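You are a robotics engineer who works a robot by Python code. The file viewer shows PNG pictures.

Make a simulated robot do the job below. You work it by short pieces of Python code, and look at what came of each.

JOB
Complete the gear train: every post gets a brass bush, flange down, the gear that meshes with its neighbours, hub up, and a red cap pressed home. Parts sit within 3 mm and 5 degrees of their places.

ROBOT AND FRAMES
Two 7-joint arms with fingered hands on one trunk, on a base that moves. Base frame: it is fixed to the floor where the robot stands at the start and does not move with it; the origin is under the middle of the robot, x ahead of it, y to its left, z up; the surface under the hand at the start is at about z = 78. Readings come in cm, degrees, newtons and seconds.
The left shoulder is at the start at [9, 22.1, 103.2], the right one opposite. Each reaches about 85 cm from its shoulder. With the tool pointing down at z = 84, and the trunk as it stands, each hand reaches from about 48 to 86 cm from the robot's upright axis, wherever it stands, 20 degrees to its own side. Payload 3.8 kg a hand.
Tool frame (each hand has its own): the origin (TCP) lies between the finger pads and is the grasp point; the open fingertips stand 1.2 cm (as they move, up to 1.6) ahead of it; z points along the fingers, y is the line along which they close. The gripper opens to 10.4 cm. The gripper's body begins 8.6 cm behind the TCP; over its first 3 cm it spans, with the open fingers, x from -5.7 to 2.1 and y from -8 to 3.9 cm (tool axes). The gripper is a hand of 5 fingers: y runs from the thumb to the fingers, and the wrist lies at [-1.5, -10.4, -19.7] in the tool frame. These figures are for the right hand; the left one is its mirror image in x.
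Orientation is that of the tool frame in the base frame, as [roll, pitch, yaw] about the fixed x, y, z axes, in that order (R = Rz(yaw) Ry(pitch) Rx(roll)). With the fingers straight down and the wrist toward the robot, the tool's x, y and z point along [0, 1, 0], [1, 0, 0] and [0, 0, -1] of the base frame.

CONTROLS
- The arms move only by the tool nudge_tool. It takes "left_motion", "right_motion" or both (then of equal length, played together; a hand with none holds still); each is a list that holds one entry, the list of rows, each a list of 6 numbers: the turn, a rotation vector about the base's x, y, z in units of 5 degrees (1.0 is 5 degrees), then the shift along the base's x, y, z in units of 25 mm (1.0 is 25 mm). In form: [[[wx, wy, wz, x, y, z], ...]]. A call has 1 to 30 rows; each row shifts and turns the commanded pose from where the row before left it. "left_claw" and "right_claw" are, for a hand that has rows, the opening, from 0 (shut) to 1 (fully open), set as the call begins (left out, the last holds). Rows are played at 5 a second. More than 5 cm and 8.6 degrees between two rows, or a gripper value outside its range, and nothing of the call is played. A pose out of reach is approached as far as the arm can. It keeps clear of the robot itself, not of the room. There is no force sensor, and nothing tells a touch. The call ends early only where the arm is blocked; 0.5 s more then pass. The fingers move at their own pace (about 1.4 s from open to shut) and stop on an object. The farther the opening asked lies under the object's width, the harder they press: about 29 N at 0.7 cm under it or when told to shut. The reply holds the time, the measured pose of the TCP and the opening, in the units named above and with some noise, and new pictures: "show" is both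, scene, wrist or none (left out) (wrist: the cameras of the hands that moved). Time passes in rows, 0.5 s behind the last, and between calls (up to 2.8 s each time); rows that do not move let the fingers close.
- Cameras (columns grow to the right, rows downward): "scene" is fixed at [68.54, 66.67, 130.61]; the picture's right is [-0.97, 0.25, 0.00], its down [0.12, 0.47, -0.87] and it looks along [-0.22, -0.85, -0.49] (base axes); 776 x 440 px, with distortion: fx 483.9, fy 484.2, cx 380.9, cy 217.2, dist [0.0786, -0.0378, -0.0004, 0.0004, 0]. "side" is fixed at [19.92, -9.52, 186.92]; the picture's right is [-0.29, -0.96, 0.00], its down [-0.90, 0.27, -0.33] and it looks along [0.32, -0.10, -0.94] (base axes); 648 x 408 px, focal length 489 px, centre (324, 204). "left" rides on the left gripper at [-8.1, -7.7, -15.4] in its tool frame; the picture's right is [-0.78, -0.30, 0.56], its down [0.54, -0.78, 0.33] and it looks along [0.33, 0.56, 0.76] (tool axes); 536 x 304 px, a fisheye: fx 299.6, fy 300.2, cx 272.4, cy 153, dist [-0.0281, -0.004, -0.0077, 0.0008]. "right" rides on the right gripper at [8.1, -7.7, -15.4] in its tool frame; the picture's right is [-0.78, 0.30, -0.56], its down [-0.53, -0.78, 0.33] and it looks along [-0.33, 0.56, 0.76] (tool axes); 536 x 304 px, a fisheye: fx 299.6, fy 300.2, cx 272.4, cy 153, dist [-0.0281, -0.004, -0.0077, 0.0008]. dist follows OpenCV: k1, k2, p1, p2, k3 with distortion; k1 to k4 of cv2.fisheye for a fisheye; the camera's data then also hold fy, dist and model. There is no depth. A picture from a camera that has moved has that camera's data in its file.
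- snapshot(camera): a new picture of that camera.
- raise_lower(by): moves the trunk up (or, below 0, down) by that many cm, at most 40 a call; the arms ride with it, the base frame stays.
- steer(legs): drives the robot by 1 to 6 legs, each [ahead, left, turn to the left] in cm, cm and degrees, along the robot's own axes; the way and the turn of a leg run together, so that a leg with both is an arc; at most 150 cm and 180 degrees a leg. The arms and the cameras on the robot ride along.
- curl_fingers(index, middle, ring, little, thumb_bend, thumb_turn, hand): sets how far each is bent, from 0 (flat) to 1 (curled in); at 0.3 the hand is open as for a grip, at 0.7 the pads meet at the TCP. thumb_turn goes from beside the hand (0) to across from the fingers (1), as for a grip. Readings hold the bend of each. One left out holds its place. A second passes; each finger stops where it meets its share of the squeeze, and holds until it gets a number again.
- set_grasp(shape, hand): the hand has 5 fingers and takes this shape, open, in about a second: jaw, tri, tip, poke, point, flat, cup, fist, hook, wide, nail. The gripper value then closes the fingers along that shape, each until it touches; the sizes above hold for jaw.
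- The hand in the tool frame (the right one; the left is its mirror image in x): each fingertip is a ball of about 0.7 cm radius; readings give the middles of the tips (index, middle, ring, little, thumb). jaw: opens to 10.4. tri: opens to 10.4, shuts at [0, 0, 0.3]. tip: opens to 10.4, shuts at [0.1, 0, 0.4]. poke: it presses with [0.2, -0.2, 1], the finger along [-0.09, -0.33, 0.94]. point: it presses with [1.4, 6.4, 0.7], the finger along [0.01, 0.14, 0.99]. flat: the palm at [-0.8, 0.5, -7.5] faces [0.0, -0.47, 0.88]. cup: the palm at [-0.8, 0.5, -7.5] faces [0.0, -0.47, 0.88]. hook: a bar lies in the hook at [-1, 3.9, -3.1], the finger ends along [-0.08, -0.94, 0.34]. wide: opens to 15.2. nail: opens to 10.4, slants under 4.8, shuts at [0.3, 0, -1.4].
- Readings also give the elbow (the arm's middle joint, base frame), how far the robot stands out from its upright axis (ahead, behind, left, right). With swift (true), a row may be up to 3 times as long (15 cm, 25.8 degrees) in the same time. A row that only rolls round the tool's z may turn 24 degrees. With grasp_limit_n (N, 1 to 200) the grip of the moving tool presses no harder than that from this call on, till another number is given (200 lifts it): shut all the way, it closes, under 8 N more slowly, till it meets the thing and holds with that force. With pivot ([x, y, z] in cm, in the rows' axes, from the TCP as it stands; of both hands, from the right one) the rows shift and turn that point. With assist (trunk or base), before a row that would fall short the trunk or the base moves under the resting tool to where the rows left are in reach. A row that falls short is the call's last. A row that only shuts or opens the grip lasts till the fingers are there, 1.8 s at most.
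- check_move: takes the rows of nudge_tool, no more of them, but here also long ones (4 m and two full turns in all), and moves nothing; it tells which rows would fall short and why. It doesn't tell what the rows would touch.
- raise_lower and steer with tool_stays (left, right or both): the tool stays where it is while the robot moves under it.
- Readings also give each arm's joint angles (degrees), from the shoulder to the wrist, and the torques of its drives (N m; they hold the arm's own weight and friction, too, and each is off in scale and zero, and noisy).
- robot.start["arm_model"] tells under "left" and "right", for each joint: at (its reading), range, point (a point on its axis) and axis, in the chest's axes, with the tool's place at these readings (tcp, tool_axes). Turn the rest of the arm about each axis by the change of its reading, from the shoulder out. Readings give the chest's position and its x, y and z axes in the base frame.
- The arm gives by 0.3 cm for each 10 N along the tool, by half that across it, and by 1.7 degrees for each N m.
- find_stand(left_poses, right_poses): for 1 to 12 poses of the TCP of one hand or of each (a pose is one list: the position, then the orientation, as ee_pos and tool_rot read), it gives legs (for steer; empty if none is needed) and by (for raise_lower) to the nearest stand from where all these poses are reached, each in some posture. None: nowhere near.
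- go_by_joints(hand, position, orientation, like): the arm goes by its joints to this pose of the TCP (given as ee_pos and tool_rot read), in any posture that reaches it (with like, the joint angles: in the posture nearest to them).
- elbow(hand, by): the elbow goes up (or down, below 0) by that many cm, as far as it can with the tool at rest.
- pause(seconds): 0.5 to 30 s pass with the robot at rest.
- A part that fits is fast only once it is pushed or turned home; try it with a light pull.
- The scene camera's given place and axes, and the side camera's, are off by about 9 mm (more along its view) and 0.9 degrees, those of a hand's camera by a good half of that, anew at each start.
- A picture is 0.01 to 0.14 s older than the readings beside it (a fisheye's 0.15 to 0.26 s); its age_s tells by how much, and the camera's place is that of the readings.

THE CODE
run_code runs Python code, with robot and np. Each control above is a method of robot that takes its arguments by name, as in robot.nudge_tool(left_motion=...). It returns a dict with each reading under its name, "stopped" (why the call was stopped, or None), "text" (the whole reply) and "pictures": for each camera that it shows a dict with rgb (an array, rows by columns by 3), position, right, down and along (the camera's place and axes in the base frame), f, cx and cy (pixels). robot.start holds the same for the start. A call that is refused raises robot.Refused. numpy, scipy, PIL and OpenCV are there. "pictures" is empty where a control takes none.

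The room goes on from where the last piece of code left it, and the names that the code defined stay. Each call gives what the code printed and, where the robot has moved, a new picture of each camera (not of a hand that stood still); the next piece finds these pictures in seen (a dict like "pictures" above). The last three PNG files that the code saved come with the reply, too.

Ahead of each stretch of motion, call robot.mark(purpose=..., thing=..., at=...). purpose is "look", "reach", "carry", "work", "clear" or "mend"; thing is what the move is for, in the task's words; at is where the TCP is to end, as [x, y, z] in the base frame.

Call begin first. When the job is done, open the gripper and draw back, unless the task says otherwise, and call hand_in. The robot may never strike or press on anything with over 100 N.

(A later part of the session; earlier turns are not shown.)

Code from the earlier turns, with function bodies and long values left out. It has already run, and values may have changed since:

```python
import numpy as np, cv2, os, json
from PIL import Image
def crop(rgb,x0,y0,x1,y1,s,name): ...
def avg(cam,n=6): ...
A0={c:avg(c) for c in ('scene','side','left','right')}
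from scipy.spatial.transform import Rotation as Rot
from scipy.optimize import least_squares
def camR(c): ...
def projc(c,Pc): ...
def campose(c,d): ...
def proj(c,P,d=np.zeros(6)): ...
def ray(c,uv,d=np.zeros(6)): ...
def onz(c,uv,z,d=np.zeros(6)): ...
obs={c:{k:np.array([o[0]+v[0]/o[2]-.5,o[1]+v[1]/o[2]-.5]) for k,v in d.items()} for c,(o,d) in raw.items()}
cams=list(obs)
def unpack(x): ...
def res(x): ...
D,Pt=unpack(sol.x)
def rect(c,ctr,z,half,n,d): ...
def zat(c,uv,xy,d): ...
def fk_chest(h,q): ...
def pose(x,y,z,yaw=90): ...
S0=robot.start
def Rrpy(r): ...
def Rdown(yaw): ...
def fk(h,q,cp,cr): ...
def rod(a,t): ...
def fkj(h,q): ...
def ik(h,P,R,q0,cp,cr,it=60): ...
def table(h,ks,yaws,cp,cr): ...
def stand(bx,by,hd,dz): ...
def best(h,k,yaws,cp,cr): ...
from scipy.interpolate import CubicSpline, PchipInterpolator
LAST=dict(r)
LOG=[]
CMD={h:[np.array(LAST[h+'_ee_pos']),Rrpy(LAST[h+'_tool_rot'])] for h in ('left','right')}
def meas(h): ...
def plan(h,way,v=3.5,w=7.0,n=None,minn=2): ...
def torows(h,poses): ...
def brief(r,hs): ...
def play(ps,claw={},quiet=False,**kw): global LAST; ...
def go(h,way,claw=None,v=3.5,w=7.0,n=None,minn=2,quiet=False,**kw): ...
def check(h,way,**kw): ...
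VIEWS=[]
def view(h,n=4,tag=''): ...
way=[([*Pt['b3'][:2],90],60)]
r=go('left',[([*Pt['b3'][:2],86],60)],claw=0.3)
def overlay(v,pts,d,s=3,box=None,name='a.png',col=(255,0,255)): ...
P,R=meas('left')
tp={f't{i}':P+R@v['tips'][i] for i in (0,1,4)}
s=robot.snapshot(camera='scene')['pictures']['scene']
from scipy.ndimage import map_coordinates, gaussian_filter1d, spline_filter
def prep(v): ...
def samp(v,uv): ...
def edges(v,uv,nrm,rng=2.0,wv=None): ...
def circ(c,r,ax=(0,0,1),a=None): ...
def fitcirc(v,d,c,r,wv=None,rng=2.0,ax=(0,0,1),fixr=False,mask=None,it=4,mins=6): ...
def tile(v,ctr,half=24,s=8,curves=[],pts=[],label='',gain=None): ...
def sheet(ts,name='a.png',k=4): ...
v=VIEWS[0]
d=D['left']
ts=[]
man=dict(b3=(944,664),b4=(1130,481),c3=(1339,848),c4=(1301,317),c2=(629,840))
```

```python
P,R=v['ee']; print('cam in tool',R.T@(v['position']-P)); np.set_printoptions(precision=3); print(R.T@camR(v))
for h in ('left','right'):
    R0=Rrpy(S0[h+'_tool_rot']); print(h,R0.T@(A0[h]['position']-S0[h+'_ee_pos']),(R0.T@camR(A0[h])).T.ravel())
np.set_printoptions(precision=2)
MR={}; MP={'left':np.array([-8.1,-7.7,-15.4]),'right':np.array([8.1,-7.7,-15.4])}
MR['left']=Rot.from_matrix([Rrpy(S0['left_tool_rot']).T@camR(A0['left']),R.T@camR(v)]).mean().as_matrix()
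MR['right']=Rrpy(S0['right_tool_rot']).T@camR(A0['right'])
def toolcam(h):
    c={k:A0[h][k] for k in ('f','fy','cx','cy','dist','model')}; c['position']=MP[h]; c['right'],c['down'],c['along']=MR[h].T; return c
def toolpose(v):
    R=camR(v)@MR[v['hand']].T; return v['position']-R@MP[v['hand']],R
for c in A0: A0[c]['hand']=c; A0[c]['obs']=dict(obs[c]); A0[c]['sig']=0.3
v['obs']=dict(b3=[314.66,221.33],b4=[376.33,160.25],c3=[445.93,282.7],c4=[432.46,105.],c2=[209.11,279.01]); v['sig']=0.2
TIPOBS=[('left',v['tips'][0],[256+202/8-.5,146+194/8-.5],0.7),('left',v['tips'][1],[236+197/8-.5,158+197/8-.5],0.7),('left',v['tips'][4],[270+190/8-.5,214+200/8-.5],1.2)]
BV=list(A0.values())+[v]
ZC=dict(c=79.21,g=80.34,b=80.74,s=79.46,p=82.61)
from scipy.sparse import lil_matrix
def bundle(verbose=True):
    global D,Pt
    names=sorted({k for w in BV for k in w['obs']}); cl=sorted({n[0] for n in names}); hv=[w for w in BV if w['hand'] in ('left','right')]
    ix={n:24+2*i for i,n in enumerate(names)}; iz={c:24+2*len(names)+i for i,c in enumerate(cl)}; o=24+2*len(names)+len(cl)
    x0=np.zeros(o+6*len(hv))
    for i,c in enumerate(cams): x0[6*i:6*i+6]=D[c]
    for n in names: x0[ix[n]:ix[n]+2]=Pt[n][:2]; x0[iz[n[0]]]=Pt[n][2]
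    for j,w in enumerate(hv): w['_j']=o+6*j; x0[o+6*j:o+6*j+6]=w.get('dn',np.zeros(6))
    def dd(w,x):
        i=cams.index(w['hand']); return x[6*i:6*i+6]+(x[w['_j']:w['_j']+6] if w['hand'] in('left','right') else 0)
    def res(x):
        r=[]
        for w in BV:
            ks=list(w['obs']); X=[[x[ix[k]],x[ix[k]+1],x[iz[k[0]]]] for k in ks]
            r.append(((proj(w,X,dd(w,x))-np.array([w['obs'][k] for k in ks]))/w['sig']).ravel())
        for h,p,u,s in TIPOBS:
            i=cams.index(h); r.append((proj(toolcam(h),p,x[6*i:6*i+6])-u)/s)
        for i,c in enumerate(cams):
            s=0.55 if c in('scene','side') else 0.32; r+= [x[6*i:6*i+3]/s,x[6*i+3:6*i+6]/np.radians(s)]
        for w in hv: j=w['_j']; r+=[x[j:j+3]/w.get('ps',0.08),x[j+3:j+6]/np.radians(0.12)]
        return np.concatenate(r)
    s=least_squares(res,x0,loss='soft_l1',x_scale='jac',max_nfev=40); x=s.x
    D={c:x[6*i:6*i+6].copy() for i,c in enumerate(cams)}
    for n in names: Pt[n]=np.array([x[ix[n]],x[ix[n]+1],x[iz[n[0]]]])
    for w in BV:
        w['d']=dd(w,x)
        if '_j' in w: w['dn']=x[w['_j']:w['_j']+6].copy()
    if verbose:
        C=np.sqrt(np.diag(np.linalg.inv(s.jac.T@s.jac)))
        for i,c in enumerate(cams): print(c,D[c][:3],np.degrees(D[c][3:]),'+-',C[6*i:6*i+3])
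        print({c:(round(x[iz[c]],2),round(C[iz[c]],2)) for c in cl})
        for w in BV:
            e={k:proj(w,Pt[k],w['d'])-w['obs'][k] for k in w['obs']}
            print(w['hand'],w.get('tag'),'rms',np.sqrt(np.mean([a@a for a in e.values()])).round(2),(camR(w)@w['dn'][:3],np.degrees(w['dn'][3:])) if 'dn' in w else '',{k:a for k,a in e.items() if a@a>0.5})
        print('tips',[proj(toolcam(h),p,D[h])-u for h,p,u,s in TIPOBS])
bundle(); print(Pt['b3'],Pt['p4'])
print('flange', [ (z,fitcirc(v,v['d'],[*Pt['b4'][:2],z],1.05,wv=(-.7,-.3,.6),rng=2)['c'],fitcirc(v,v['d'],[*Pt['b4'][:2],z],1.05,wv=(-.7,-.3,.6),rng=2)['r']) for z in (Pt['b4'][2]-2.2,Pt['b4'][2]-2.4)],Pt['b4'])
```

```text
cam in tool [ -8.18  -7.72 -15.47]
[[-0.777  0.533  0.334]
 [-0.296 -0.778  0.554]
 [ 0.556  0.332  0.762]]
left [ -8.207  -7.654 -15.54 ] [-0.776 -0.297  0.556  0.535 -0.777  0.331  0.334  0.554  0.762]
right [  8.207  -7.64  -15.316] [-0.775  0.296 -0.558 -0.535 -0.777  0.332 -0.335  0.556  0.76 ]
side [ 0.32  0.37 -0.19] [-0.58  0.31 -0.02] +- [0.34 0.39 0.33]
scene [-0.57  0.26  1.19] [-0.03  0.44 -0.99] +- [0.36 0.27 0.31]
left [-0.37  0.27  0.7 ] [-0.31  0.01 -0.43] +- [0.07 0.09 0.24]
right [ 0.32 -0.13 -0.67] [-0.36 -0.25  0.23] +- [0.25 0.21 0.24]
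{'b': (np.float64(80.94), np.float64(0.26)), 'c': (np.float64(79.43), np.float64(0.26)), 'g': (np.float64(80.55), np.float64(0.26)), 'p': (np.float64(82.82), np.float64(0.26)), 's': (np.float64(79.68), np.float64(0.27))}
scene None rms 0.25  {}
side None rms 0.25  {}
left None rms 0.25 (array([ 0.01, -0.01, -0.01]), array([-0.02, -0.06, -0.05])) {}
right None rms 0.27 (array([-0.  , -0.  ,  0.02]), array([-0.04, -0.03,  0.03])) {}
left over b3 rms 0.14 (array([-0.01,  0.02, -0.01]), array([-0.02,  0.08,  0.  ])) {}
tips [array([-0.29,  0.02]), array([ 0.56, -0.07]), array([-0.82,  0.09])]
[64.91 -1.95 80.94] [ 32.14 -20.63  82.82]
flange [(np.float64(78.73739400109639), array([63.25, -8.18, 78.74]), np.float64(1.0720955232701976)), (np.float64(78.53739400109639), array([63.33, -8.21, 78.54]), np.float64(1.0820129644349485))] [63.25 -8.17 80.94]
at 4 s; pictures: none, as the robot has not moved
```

```python
def truetool(v):
    p,Rc=campose(v,v['d']); pm,Rm=campose(toolcam(v['hand']),D[v['hand']]); R=Rc@Rm.T; return p-R@pm,R
P,R=truetool(v); print(P,Rot.from_matrix(R).as_euler('xyz',degrees=True))
off=CMD['left'][0]-P
tgt=np.array([*Pt['b3'][:2],80.5])-Rdown(60)@[0,0.1,0]+off
r=go('left',[(tgt,60)],v=2.0)
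v=view('left',tag='at b3')
P,R=toolpose(v); tp={f't{i}':P+R@v['tips'][i] for i in (0,1,4)}; print(P)
overlay(v,{**Pt,**tp},D['left'])
s=avg('scene',3); crop(s['rgb'],250,220,370,310,10,'b.png')
```

```text
[65.09 -2.26 86.16] [-179.65   -0.14   59.92]
t=5.6 left pos [64.71, -1.71, 80.31] rot [-179.6, -0.2, 60.1] err [-0.08 -0.05 -0.03] gap 2.97 q [94.4, 22.9, -78.5, 82.2, 59.8, -63.0, 31.3]
   tips [-0.78, 2.2, 0.41] [0.87, 2.22, 0.4] [-0.05, -2.36, 0.21] tq [16.09, -2.04, 8.8, 2.36, -0.28, 0.56, -0.07] chest [5.29, 0.03, 104.22]
[64.75 -1.75 80.48]
at 6 s; pictures: scene, left, side, a.png, b.png
```

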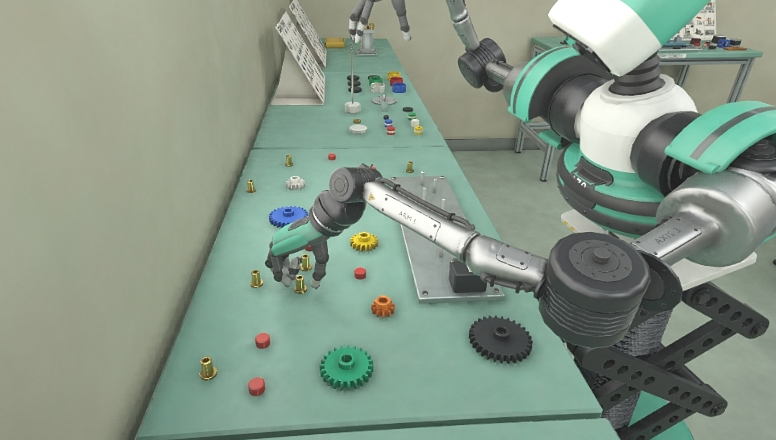

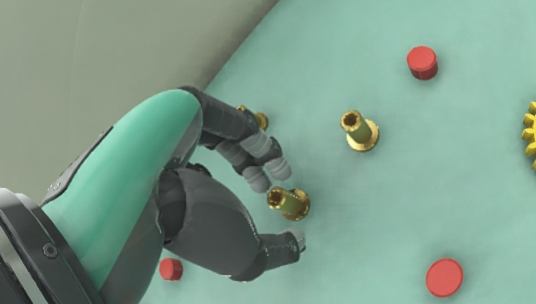

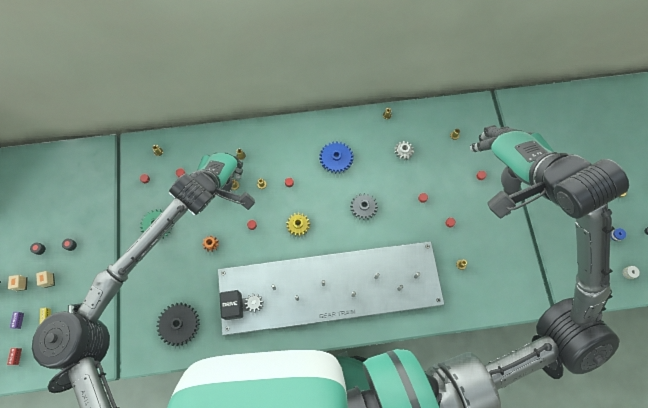

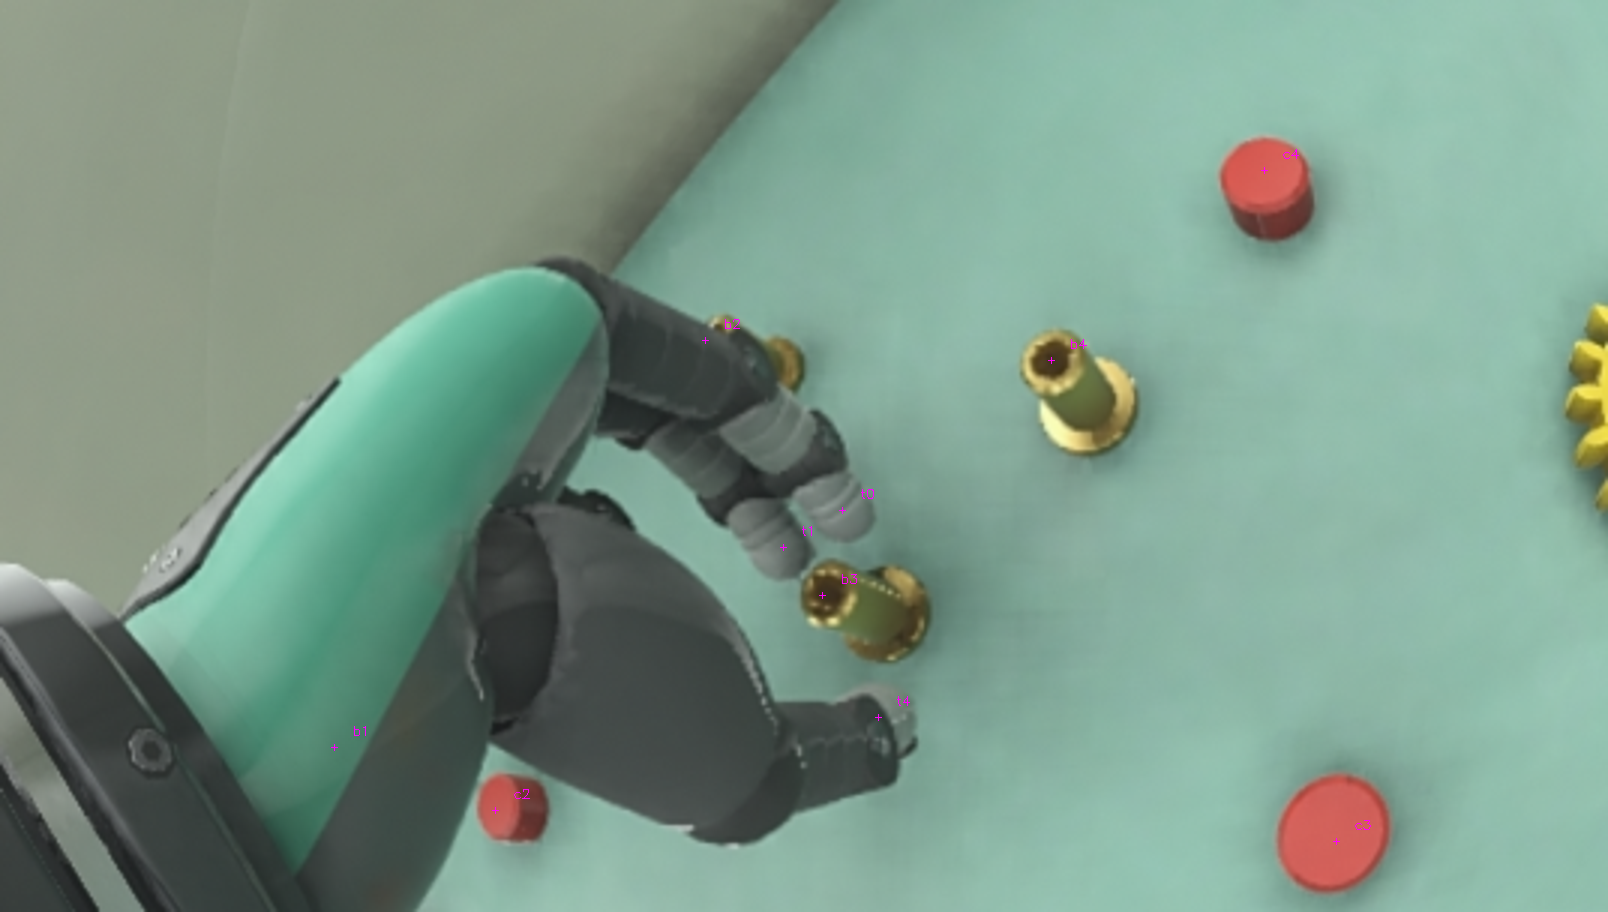

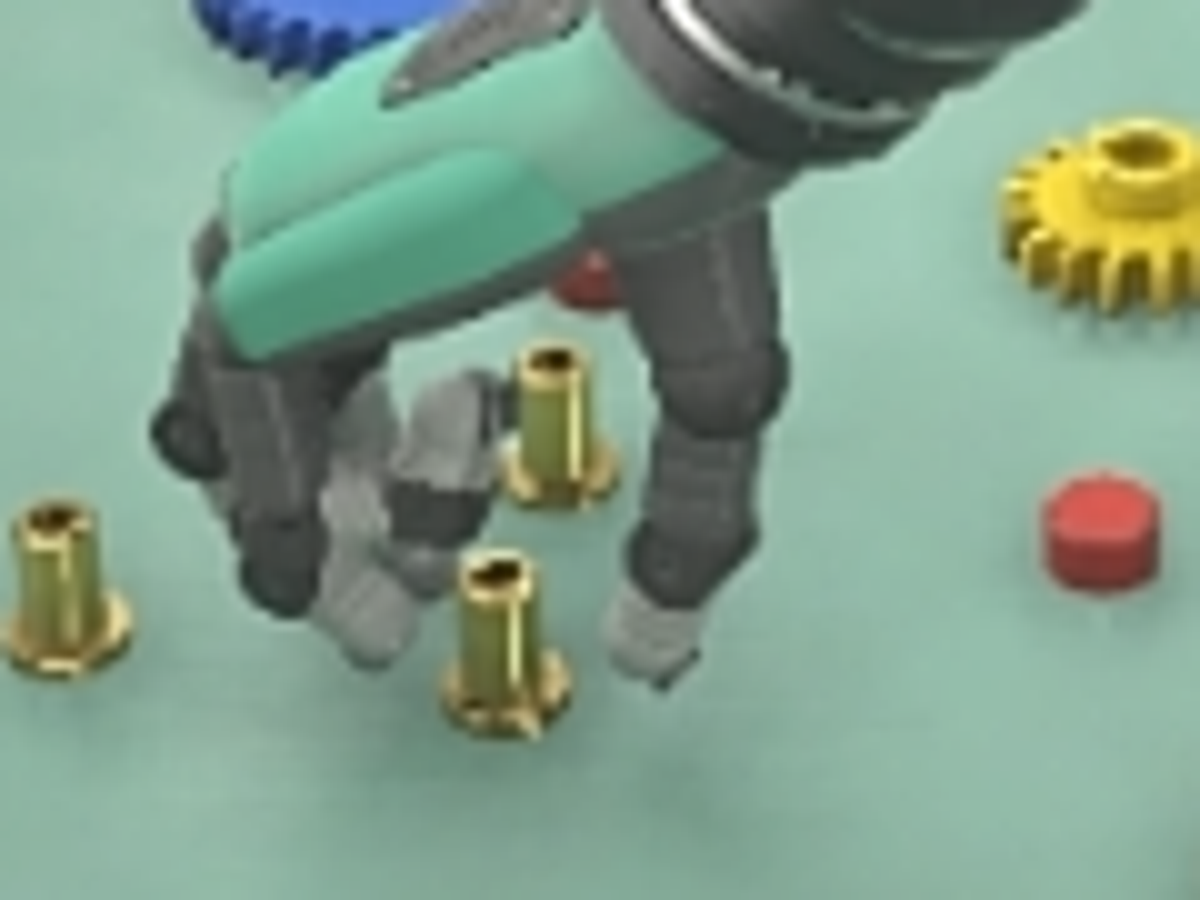

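```python
def autoobs(v,ks,d=None,show=None,rng=2.5):
    d=D[v['hand']] if d is None else d; o={}; ts=[]
    for k in ks:
        if k[0]=='b': f=fitcirc(v,d,Pt[k],0.42,wv=(.6,.6,.3),rng=rng)
        elif k[0]=='c': f=fitcirc(v,d,Pt[k],0.98,rng=rng)
        elif k[0]=='g': f=fitcirc(v,d,Pt[k],0.72,wv=(.5,.6,.5),rng=rng)
        o[k]=f['uv']; print(k,f['uv'],'r',round(f['r'],3),f['n'],round(f['rms'],2)); ts.append(tile(v,f['uv'],curves=[f['curve']],label=k))
    if show: sheet(ts,show)
    return o
v1=v; o1=autoobs(v1,['b3','b4','c3','c4','c2'])
v=view('left',tag='at b3 later'); print(v['age_s'],v1['age_s'],v['position'],v1['position'],v['along'],v1['along'])
v['obs']=autoobs(v,['b3','b4','c3','c4','c2'],show='a.png'); v['sig']=0.2
BV.append(v); bundle()
P,R=truetool(v); print(P,R.T@(Pt['b3']-P))
```

```text
b3 [275.03 198.56] r 0.47 70 0.23
b4 [349.8  119.51] r 0.408 72 0.19
c3 [444.08 277.57] r 1.017 72 0.09
c4 [420.97  57.82] r 1.016 72 0.1
c2 [165.78 268.5 ] r 1.011 72 0.11
0.175 0.175 [54.06 -4.99 95.89] [54.06 -4.99 95.89] [ 0.65  0.02 -0.76] [ 0.65  0.02 -0.76]
b3 [275.05 198.55] r 0.47 69 0.27
b4 [349.81 119.52] r 0.408 72 0.15
c3 [444.06 277.58] r 1.017 72 0.09
c4 [420.98  57.83] r 1.015 72 0.09
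c2 [165.79 268.48] r 1.013 72 0.1
side [ 0.33  0.39 -0.42] [-0.56  0.33  0.  ] +- [0.34 0.39 0.36]
scene [-0.65  0.37  0.95] [-0.03  0.46 -0.98] +- [0.36 0.26 0.33]
left [-0.38  0.29  0.69] [-0.24  0.04 -0.47] +- [0.07 0.09 0.24]
right [ 0.4  -0.07 -0.66] [-0.4  -0.23  0.22] +- [0.27 0.2  0.24]
{'b': (np.float64(80.78), np.float64(0.26)), 'c': (np.float64(79.26), np.float64(0.26)), 'g': (np.float64(80.39), np.float64(0.26)), 'p': (np.float64(82.66), np.float64(0.26)), 's': (np.float64(79.51), np.float64(0.27))}
scene None rms 0.25  {}
side None rms 0.25  {}
left None rms 0.24 (array([ 0.01, -0.02, -0.02]), array([-0.03, -0.07, -0.03])) {}
right None rms 0.25 (array([-0.  , -0.  ,  0.02]), array([-0.04, -0.03,  0.03])) {}
left over b3 rms 0.38 (array([ 0.04, -0.  , -0.1 ]), array([-0.01,  0.03,  0.02])) {}
left at b3 later rms 0.45 (array([-0.04,  0.04,  0.11]), array([ 0.  ,  0.05, -0.04])) {'b3': array([-0.09, -0.96])}
tips [array([-0.29,  0.02]), array([ 0.55, -0.08]), array([-0.84,  0.04])]
[64.7  -1.72 80.59] [-0.05  0.35 -0.19]
at 6 s; pictures: a.png
```

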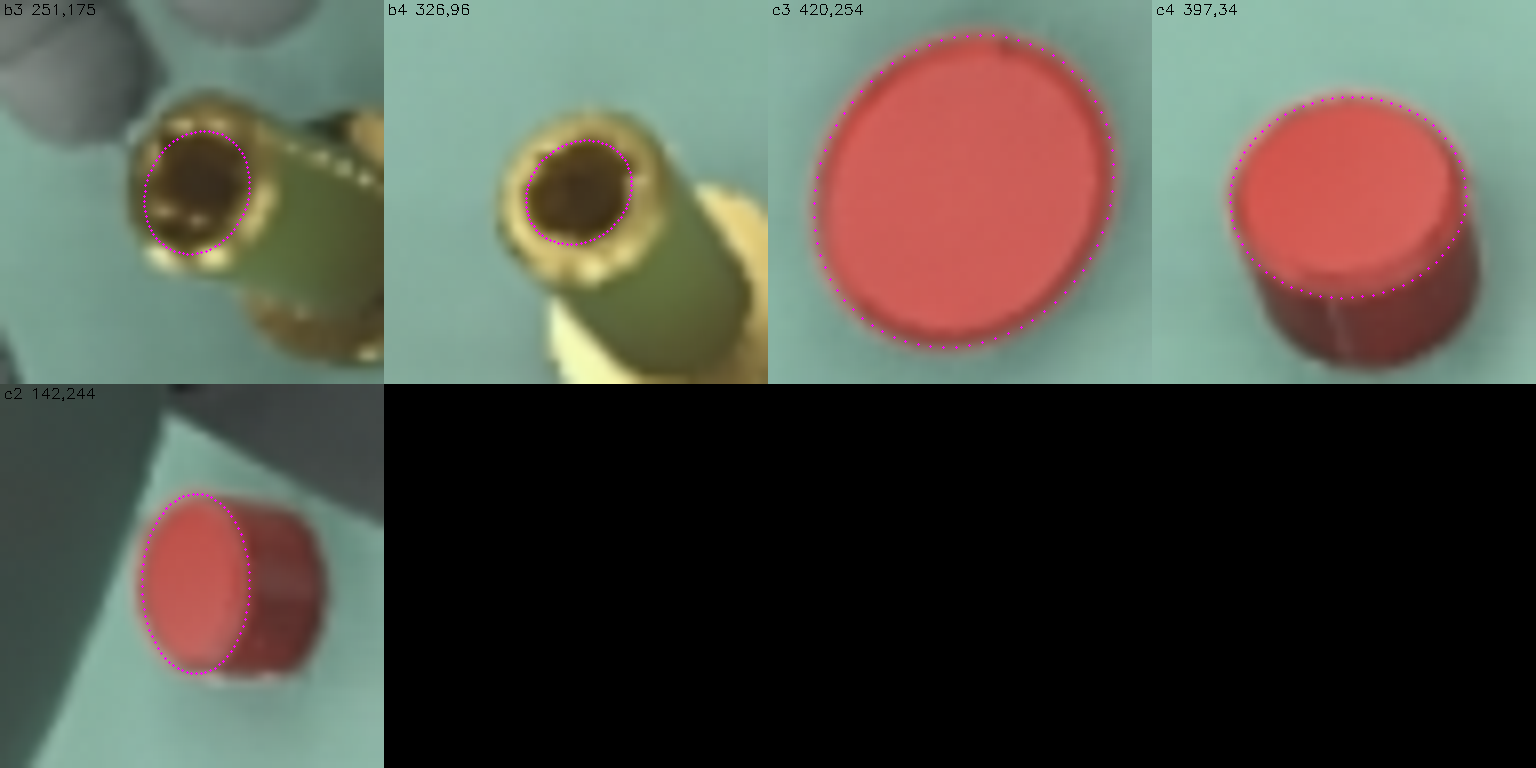

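```python
def hold(h,n): return [(CMD[h][0].copy(),CMD[h][1])]*n
h='left'
p=CMD[h][0]+CMD[h][1]@[-0.03,0.25,0]
r=play({h:[(p,CMD[h][1])]*7},{h:0.0},grasp_limit_n=8)
print(r['left_bend'])
v=view('left',tag='b3 held')
s=avg('scene',3); crop(s['rgb'],250,220,370,310,10,'b.png')
crop(v['rgb'],230,150,340,250,10,'a.png')
```

```text
t=7.5 left pos [64.96, -1.83, 80.37] rot [-179.6, -0.2, 60.1] err [-0.04 -0.02  0.03] gap 0.61 q [94.5, 22.5, -78.4, 81.6, 59.8, -62.9, 31.1]
   tips [-0.87, 0.9, 0.29] [0.79, 1.04, 0.3] [-0.02, -1.07, 0.2] tq [16.44, -1.31, 8.85, 2.82, -0.27, 0.54, -0.01] chest [5.3, 0.03, 104.21]
[0.69, 0.68, 0.99, 1.0, 0.68, 1.0]
at 7 s; pictures: scene, left, side, b.png, a.png
```

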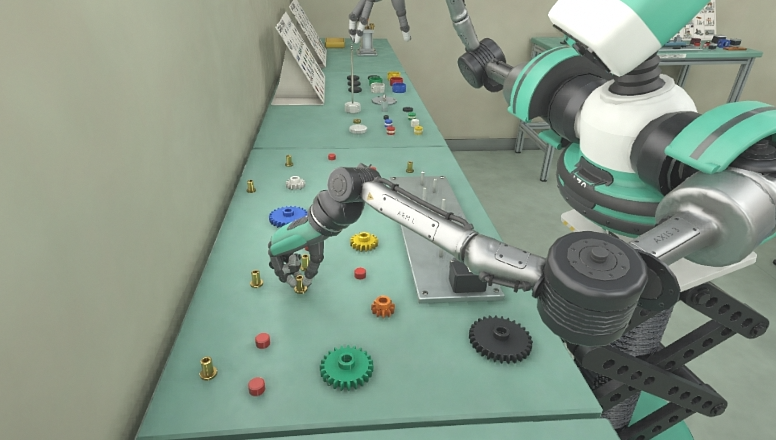

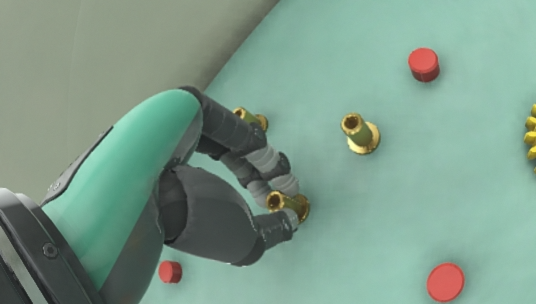

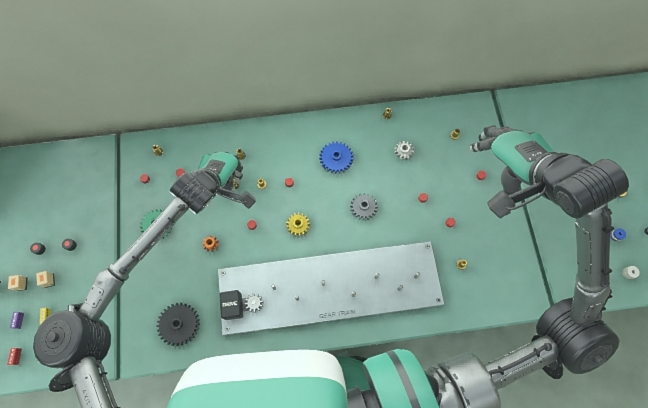

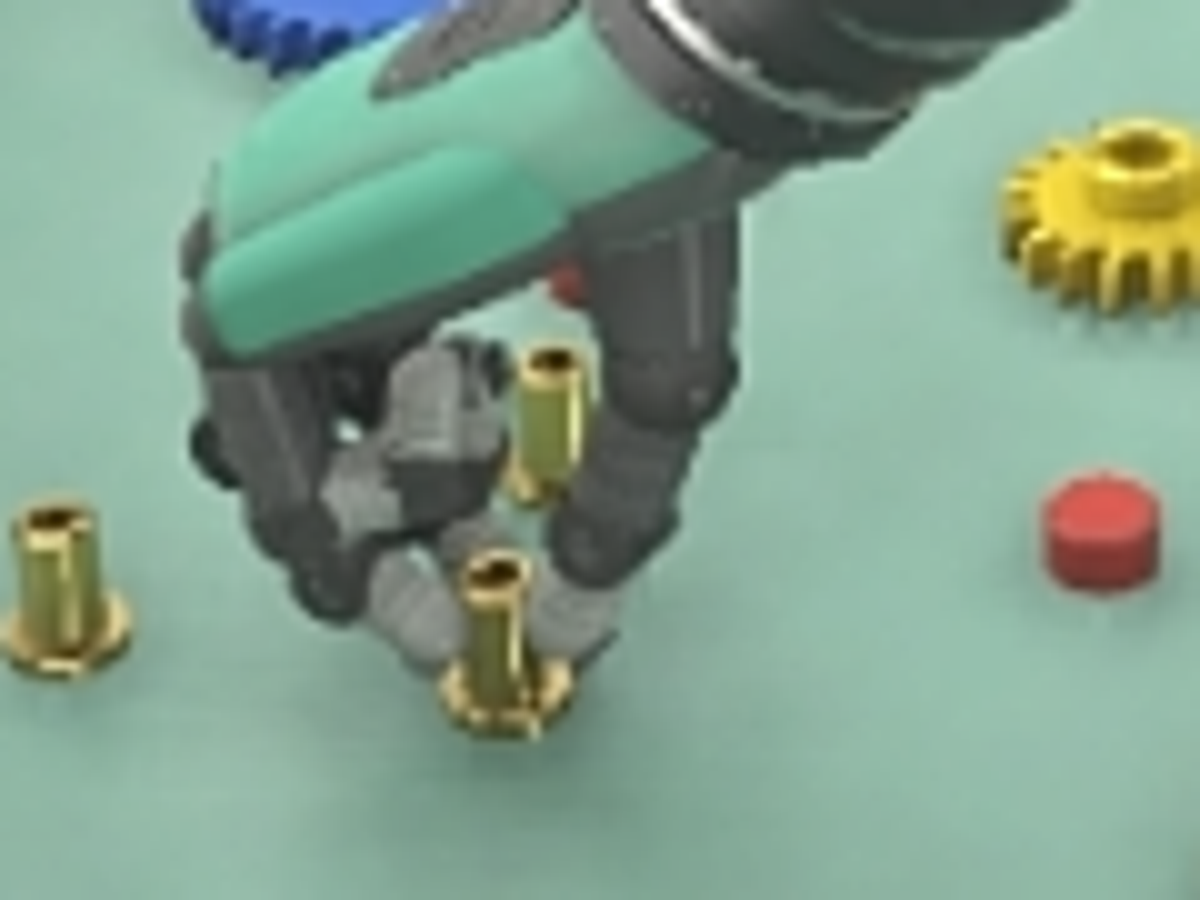

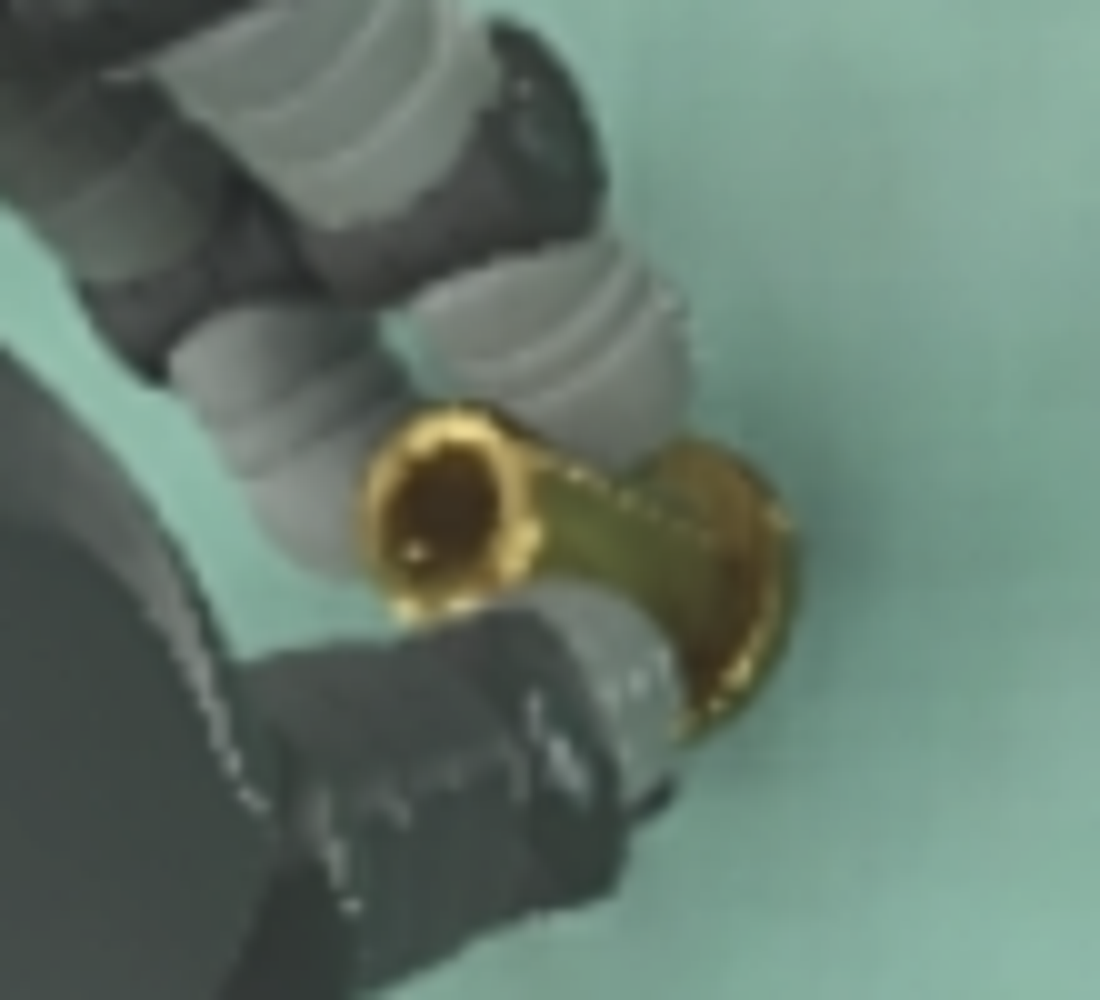

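```python
from scipy.spatial import ConvexHull
from matplotlib.path import Path as MPath
```

```text
Traceback (most recent call last):
  File "code17", line 3, in <module>
    from matplotlib.path import Path as MPath
ModuleNotFoundError: No module named 'matplotlib'
at 7 s; pictures: none, as the robot has not moved
```

```python
from scipy.spatial import ConvexHull
ANG=np.linspace(0,2*np.pi,64,endpoint=False)
def tiltR(t): return Rot.from_rotvec([t[0],t[1],0]).as_matrix()
def outline(v,d,pieces,c,R,step=1.0,inner=False):
    """samples on the outline of a body of revolution: (piece, ring a, angle a, ring b, angle b, t), normals"""
    hulls=[];S=[]
    for pi,pc in enumerate(pieces):
        X=np.array([[r*np.cos(a),r*np.sin(a),z] for r,z in pc for a in ANG]); uv=proj(v,c+X@R.T,d); H=ConvexHull(uv); hulls.append(H); vs=H.vertices
        L=np.linalg.norm(uv[np.roll(vs,-1)]-uv[vs],axis=1); cs=np.r_[0,np.cumsum(L)]
        for s in np.arange(0,cs[-1],step):
            i=min(np.searchsorted(cs,s,'right')-1,len(vs)-1); a,b=vs[i],vs[(i+1)%len(vs)]; t=(s-cs[i])/L[i]; tg=(uv[b]-uv[a])/L[i]
            S.append((pi,a//64,ANG[a%64],b//64,ANG[b%64],t,*(uv[a]*(1-t)+uv[b]*t),tg[1],-tg[0]))
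    S=np.array(S); keep=np.ones(len(S),bool)
    for pi,H in enumerate(hulls):
        ins=(S[:,6:8]@H.equations[:,:2].T+H.equations[:,2]).max(1)<1.5
        keep&=~(ins&((S[:,0]>pi) if inner else (S[:,0]!=pi)))
    return S[keep]
def olpts(S,pieces):
    A=np.array([pieces[int(s[0])][int(s[1])] for s in S]); B=np.array([pieces[int(s[0])][int(s[3])] for s in S]); t=S[:,5:6]
    return np.c_[A[:,0]*np.cos(S[:,2]),A[:,0]*np.sin(S[:,2]),A[:,1]]*(1-t)+np.c_[B[:,0]*np.cos(S[:,4]),B[:,0]*np.sin(S[:,4]),B[:,1]]*t
def edges2(v,uv,n,rng,kind):
    t=np.arange(-rng-.3,rng+.31,0.1); I=samp(v,uv[:,None,:]+t[None,:,None]*n[:,None,:])
    G=gaussian_filter1d(I,3,axis=1,order=1,mode='nearest')*10
    ci=samp(v,uv-n*(1.2+rng*.5)); co=samp(v,uv+n*(1.2+rng*.5)); w=co-ci
    if kind=='brass':
        yel=lambda c:((c[...,0]+c[...,1])/2-c[...,2])/(c.sum(-1)/3+20); ok=(yel(ci)>0.2)&(yel(co)<0.17); w=np.tile([-.25,-.1,.9],(len(uv),1))+0.004*w
    elif kind=='red':
        red=lambda c:(c[...,0]-c[...,1])/(c.sum(-1)/3+20); ok=(red(ci)>0.2)&(red(co)<0.15)
    else: ok=np.ones(len(uv),bool)
    w=w/(np.linalg.norm(w,axis=1,keepdims=True)+1e-9); g=np.einsum('ijk,ik->ij',G,w)
    if kind=='any': g=np.linalg.norm(G,axis=-1)
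    k=np.argmax(g[:,2:-2]*np.exp(-0.5*(t[2:-2]/(1.5*rng))**2),1)+2; st=g[np.arange(len(k)),k]
    H,W=v['rgb'].shape[:2]
    ok&=(k>2)&(k<len(t)-3)&(uv[:,0]>2)&(uv[:,0]<W-3)&(uv[:,1]>2)&(uv[:,1]<H-3)
    return uv+t[k][:,None]*n,np.where(ok,st,0)
def fitbody(v,d,model,c0,kind,R0=np.eye(3),sig=(1,1,1e-3,1e-4,1e-4),dims=None,dsig=None,rngs=(3,2,1.3,1.0),mins=4,mask=None,extra=None,inner=False):
    """pose: shift in R0's axes, tilt (rad); dims optional"""
    dims=np.array([] if dims is None else dims,float); x=np.zeros(5+len(dims)); sg=np.r_[sig,[] if dsig is None else dsig]; c0=np.array(c0,float)
    pz=lambda x:(c0+R0@x[:3],R0@tiltR(x[3:5]),model(*(dims+x[5:])))
    for rng in rngs:
        c,R,pc=pz(x); S=outline(v,d,pc,c,R,inner=inner); e,st=edges2(v,S[:,6:8],S[:,8:10],rng,kind); ok=st>mins
        if mask is not None: ok&=mask(S)
        Sk=S[ok]; ek=e[ok]
        def f(x):
            c,R,pc=pz(x); return np.r_[np.sum((proj(v,c+olpts(Sk,pc)@R.T,d)-ek)*Sk[:,8:10],1)/0.4 if len(Sk) else [],x/sg*2]
        nd=len(Sk)
        def rho(z):
            o=np.array([np.log1p(z),1/(1+z),-1/(1+z)**2]); o[0,nd:]=z[nd:]; o[1,nd:]=1; o[2]=0; return o
        s=least_squares(f,x,loss=rho,x_scale=np.minimum(sg,0.1)); x=s.x
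    c,R,pc=pz(x); S=outline(v,d,pc,c,R,inner=inner)
    return dict(c=c,R=R,tilt=np.degrees(x[3:5]),dims=dims+x[5:],uv=proj(v,c,d),curve=S[:,6:8],e=ek,n=nd,rms=float(np.median(np.abs(s.fun[:nd]))*0.4) if nd else 9)
def bushm(rs=0.63,rf=1.07,H=2.45,tf=0.22): return [[(rs-0.08,0),(rs,-0.08),(rs,-H+tf)],[(rf,-H+tf),(rf,-H)]]
def capm(r=1.02,H=1.1): return [[(r-0.12,0),(r,-0.12),(r,-H)]]
ts=[]
for w in (BV[4],BV[5],v):
    d=w.get('d',D['left'])
    for k in ('b4','b3'):
        f=fitbody(w,d,bushm,Pt[k],'brass',dims=[.63,1.07,2.45],dsig=[.1,.1,.3]); print(k,f['c'],f['dims'].round(3).tolist(),f['n'],round(f['rms'],2),f['uv']); ts.append(tile(w,proj(w,f['c']-[0,0,1.3],d),half=28,s=7,curves=[f['curve'],f['e']]))
    for k in ('c4','c2'):
        f=fitbody(w,d,capm,Pt[k]+[0,0,.1],'red',dims=[1.02,1.1],dsig=[.1,.3]); print(k,f['c'],f['dims'].round(3).tolist(),f['n'],round(f['rms'],2),f['uv']); ts.append(tile(w,proj(w,f['c']-[0,0,.5],d),half=28,s=7,curves=[f['curve'],f['e']]))
sheet(ts)
```

```text
b4 [63.29 -8.19 80.78] [0.644, 1.071, 2.451] 65 0.19 [376.64 160.58]
b3 [65.   -1.96 80.78] [0.701, 1.094, 2.597] 89 0.11 [314.57 221.21]
c4 [ 61.82 -14.54  79.36] [1.025, 1.284] 86 0.1 [433.14 105.  ]
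c2 [71.72  9.61 79.36] [1.008, 1.244] 58 0.1 [208.02 279.06]
b4 [63.38 -8.23 80.78] [0.685, 1.096, 2.569] 121 0.1 [349.92 119.15]
b3 [65.04 -1.98 80.78] [0.673, 1.102, 2.581] 118 0.11 [274.64 196.7 ]
c4 [ 61.86 -14.57  79.36] [1.029, 1.241] 104 0.1 [420.62  56.62]
c2 [71.74  9.6  79.36] [1.012, 1.264] 76 0.1 [164.54 268.34]
b4 [63.46 -8.2  80.78] [0.684, 1.104, 2.567] 121 0.1 [350.77 122.07]
b3 [65.07 -1.91 80.78] [0.634, 1.034, 2.595] 66 0.2 [275.05 200.9 ]
c4 [ 61.94 -14.55  79.36] [1.034, 1.23] 103 0.09 [422.21  58.51]
c2 [71.85  9.7  79.36] [1.012, 1.282] 77 0.1 [163.77 271.02]
at 7 s; pictures: a.png
```

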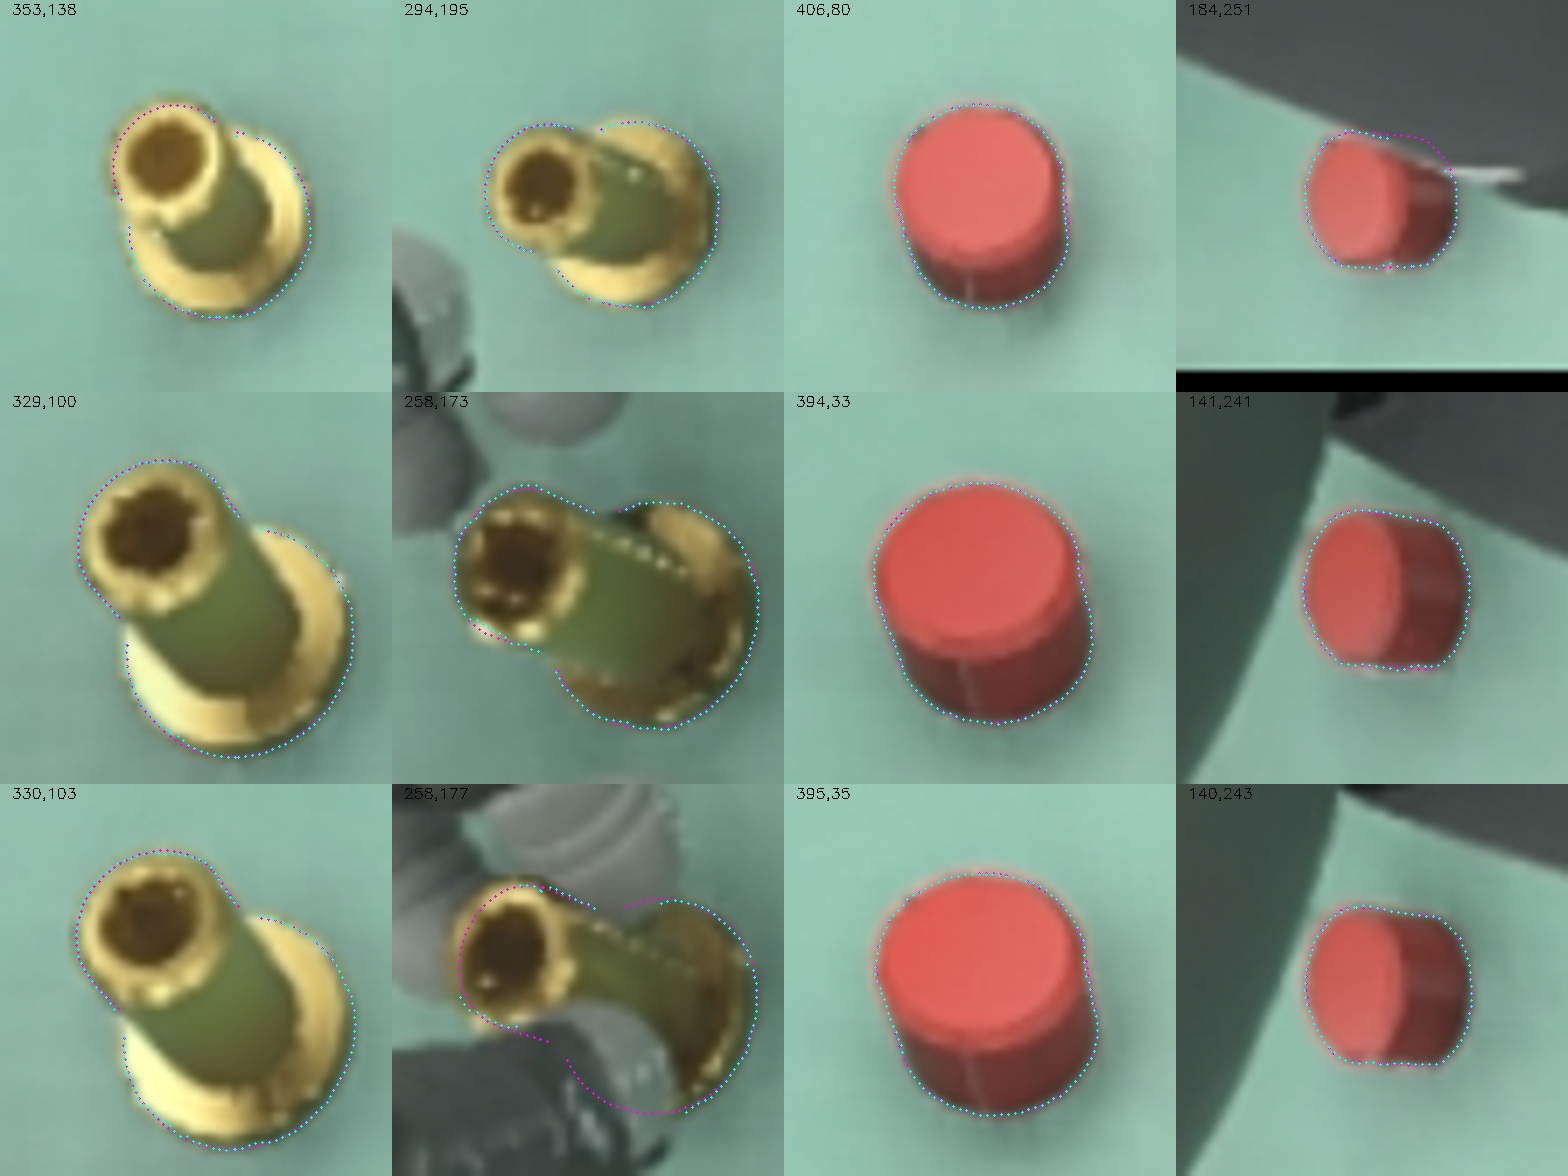

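```python
BUSH=lambda: bushm(0.69,1.1,2.58,0.22); CAP=lambda: capm(1.02,1.25)
def autoobs(w,ks,show=None,rngs=(3,2,1.3,1.0)):
    d=w.get('d',D[w['hand']]); o={}; ts=[]
    for k in ks:
        if k[0]=='b': f=fitbody(w,d,BUSH,Pt[k],'brass',rngs=rngs)
        elif k[0]=='c': f=fitbody(w,d,CAP,Pt[k],'red',rngs=rngs)
        elif k[0]=='g': f=fitcirc(w,d,Pt[k],0.76,wv=(.5,.6,.5),rng=rngs[0])
        elif k[0]=='p': f=fitpost(w,d,Pt[k])
        o[k]=f['uv']
        if show: print(k,f['uv'],f['n'],round(f['rms'],2)); ts.append(tile(w,f['curve'].mean(0),half=28,s=7,curves=[f['curve'],f['e']],label=k))
    if show: sheet(ts,show)
    return o
BV[4]['obs']=autoobs(BV[4],['b3','b4','c4','c2']); BV[4]['obs']['c3']=[445.93,282.7]
BV[5]['obs']=autoobs(BV[5],['b3','b4','c4','c2','c3']); BV[5]['ps']=0.15
v['obs']=autoobs(v,['b4','c4','c2','c3']); v['sig']=0.2; BV.append(v)
bundle()
f=fitbody(v,v['d'],BUSH,Pt['b3'],'brass',sig=(1,1,1e-3,.05,.05)); print(f['c'],Pt['b3'],f['tilt'],f['n'],f['rms'])
P,R=truetool(v); print('tool',P,'bush top in tool',R.T@(f['c']-P),'axis',R.T@f['R'][:,2])
HELD={'left':(R.T@(f['c']-P),R.T@f['R'])}
sheet([tile(v,f['curve'].mean(0),half=30,s=12,curves=[f['curve'],f['e']])])
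```

```text
side [ 0.34  0.37 -0.25] [-0.55  0.3  -0.  ] +- [0.34 0.39 0.32]
scene [-0.68  0.23  1.1 ] [-0.03  0.47 -1.  ] +- [0.36 0.25 0.28]
left [-0.38  0.28  0.67] [-0.25  0.04 -0.51] +- [0.07 0.09 0.23]
right [ 0.35 -0.18 -0.69] [-0.39 -0.22  0.22] +- [0.25 0.21 0.24]
{'b': (np.float64(80.94), np.float64(0.23)), 'c': (np.float64(79.47), np.float64(0.24)), 'g': (np.float64(80.57), np.float64(0.24)), 'p': (np.float64(82.85), np.float64(0.24)), 's': (np.float64(79.71), np.float64(0.24))}
scene None rms 0.26  {}
side None rms 0.25  {}
left None rms 0.28 (array([ 0.02, -0.01, -0.  ]), array([-0.01, -0.11,  0.  ])) {}
right None rms 0.28 (array([ 0.  , -0.  ,  0.03]), array([-0.04, -0.03,  0.03])) {}
left over b3 rms 0.09 (array([ 0.05,  0.03, -0.07]), array([ 0.01,  0.04, -0.04])) {}
left at b3 later rms 0.11 (array([-0.04,  0.05,  0.14]), array([-0.02,  0.02, -0.02])) {}
left b3 held rms 0.09 (array([-0.05, -0.02, -0.  ]), array([-0.02,  0.04,  0.02])) {}
tips [array([-0.3 ,  0.05]), array([ 0.54, -0.07]), array([-0.91,  0.01])]
[64.89 -1.93 80.94] [64.95 -1.97 80.94] [ 1.01 -1.85] 72 0.1348651261779001
tool [64.9  -1.86 80.52] bush top in tool [-0.07  0.02 -0.42] axis [-0.03 -0.02 -1.  ]
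at 7 s; pictures: a.png
```

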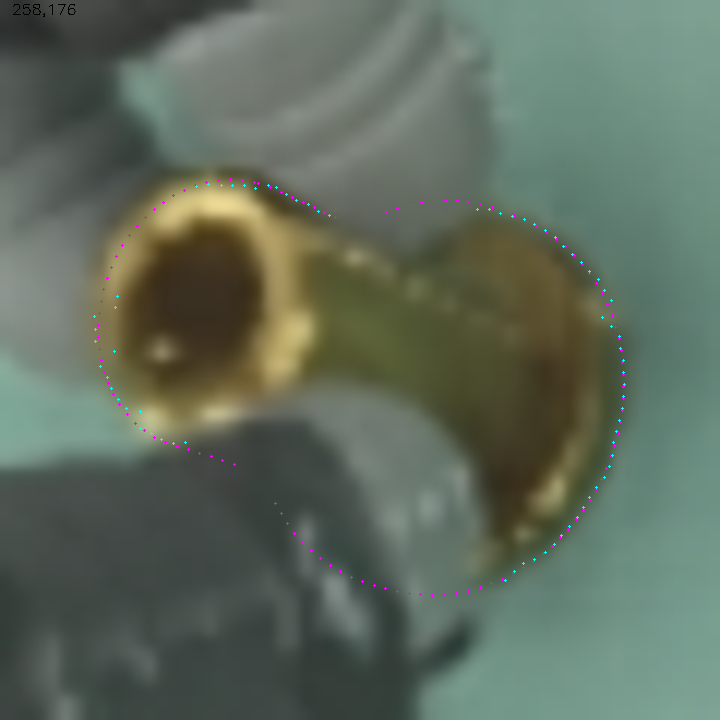

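```python
def settle(ps,n=2): return list(ps)+[ps[-1]]*n
h='left'; p0=CMD[h][0]; tg=np.array([*Pt['p4'][:2],87.6])
robot.mark(purpose='carry',thing='brass bush',at=[32.1,-20.6,81.5])
ps=plan(h,[(p0+[0,0,3.5],60),(p0*0.7+tg*0.3+[0,0,7],47),(p0*0.15+tg*0.85+[0,0,3],21),(tg,15)])
print(len(ps)); r=play({h:settle(ps)})
v=view('left',tag='b3 over p4')
overlay(v,Pt,D['left'])
crop(v['rgb'],230,150,370,270,10,'b.png')
```

```text
15
t=11.0 left pos [32.26, -20.72, 87.68] rot [-179.9, 0.3, 15.0] err [ 0.08 -0.08  0.08] gap 0.61 q [99.8, 3.7, -78.7, 112.8, 68.0, -71.4, 34.5]
   tips [-0.88, 0.92, 0.35] [0.93, 0.95, 0.38] [-0.04, -1.05, 0.29] tq [11.0, -2.25, 8.95, 1.56, -0.4, 0.62, 0.02] chest [5.28, 0.03, 104.24]
at 11 s; pictures: scene, left, side, a.png, b.png
```

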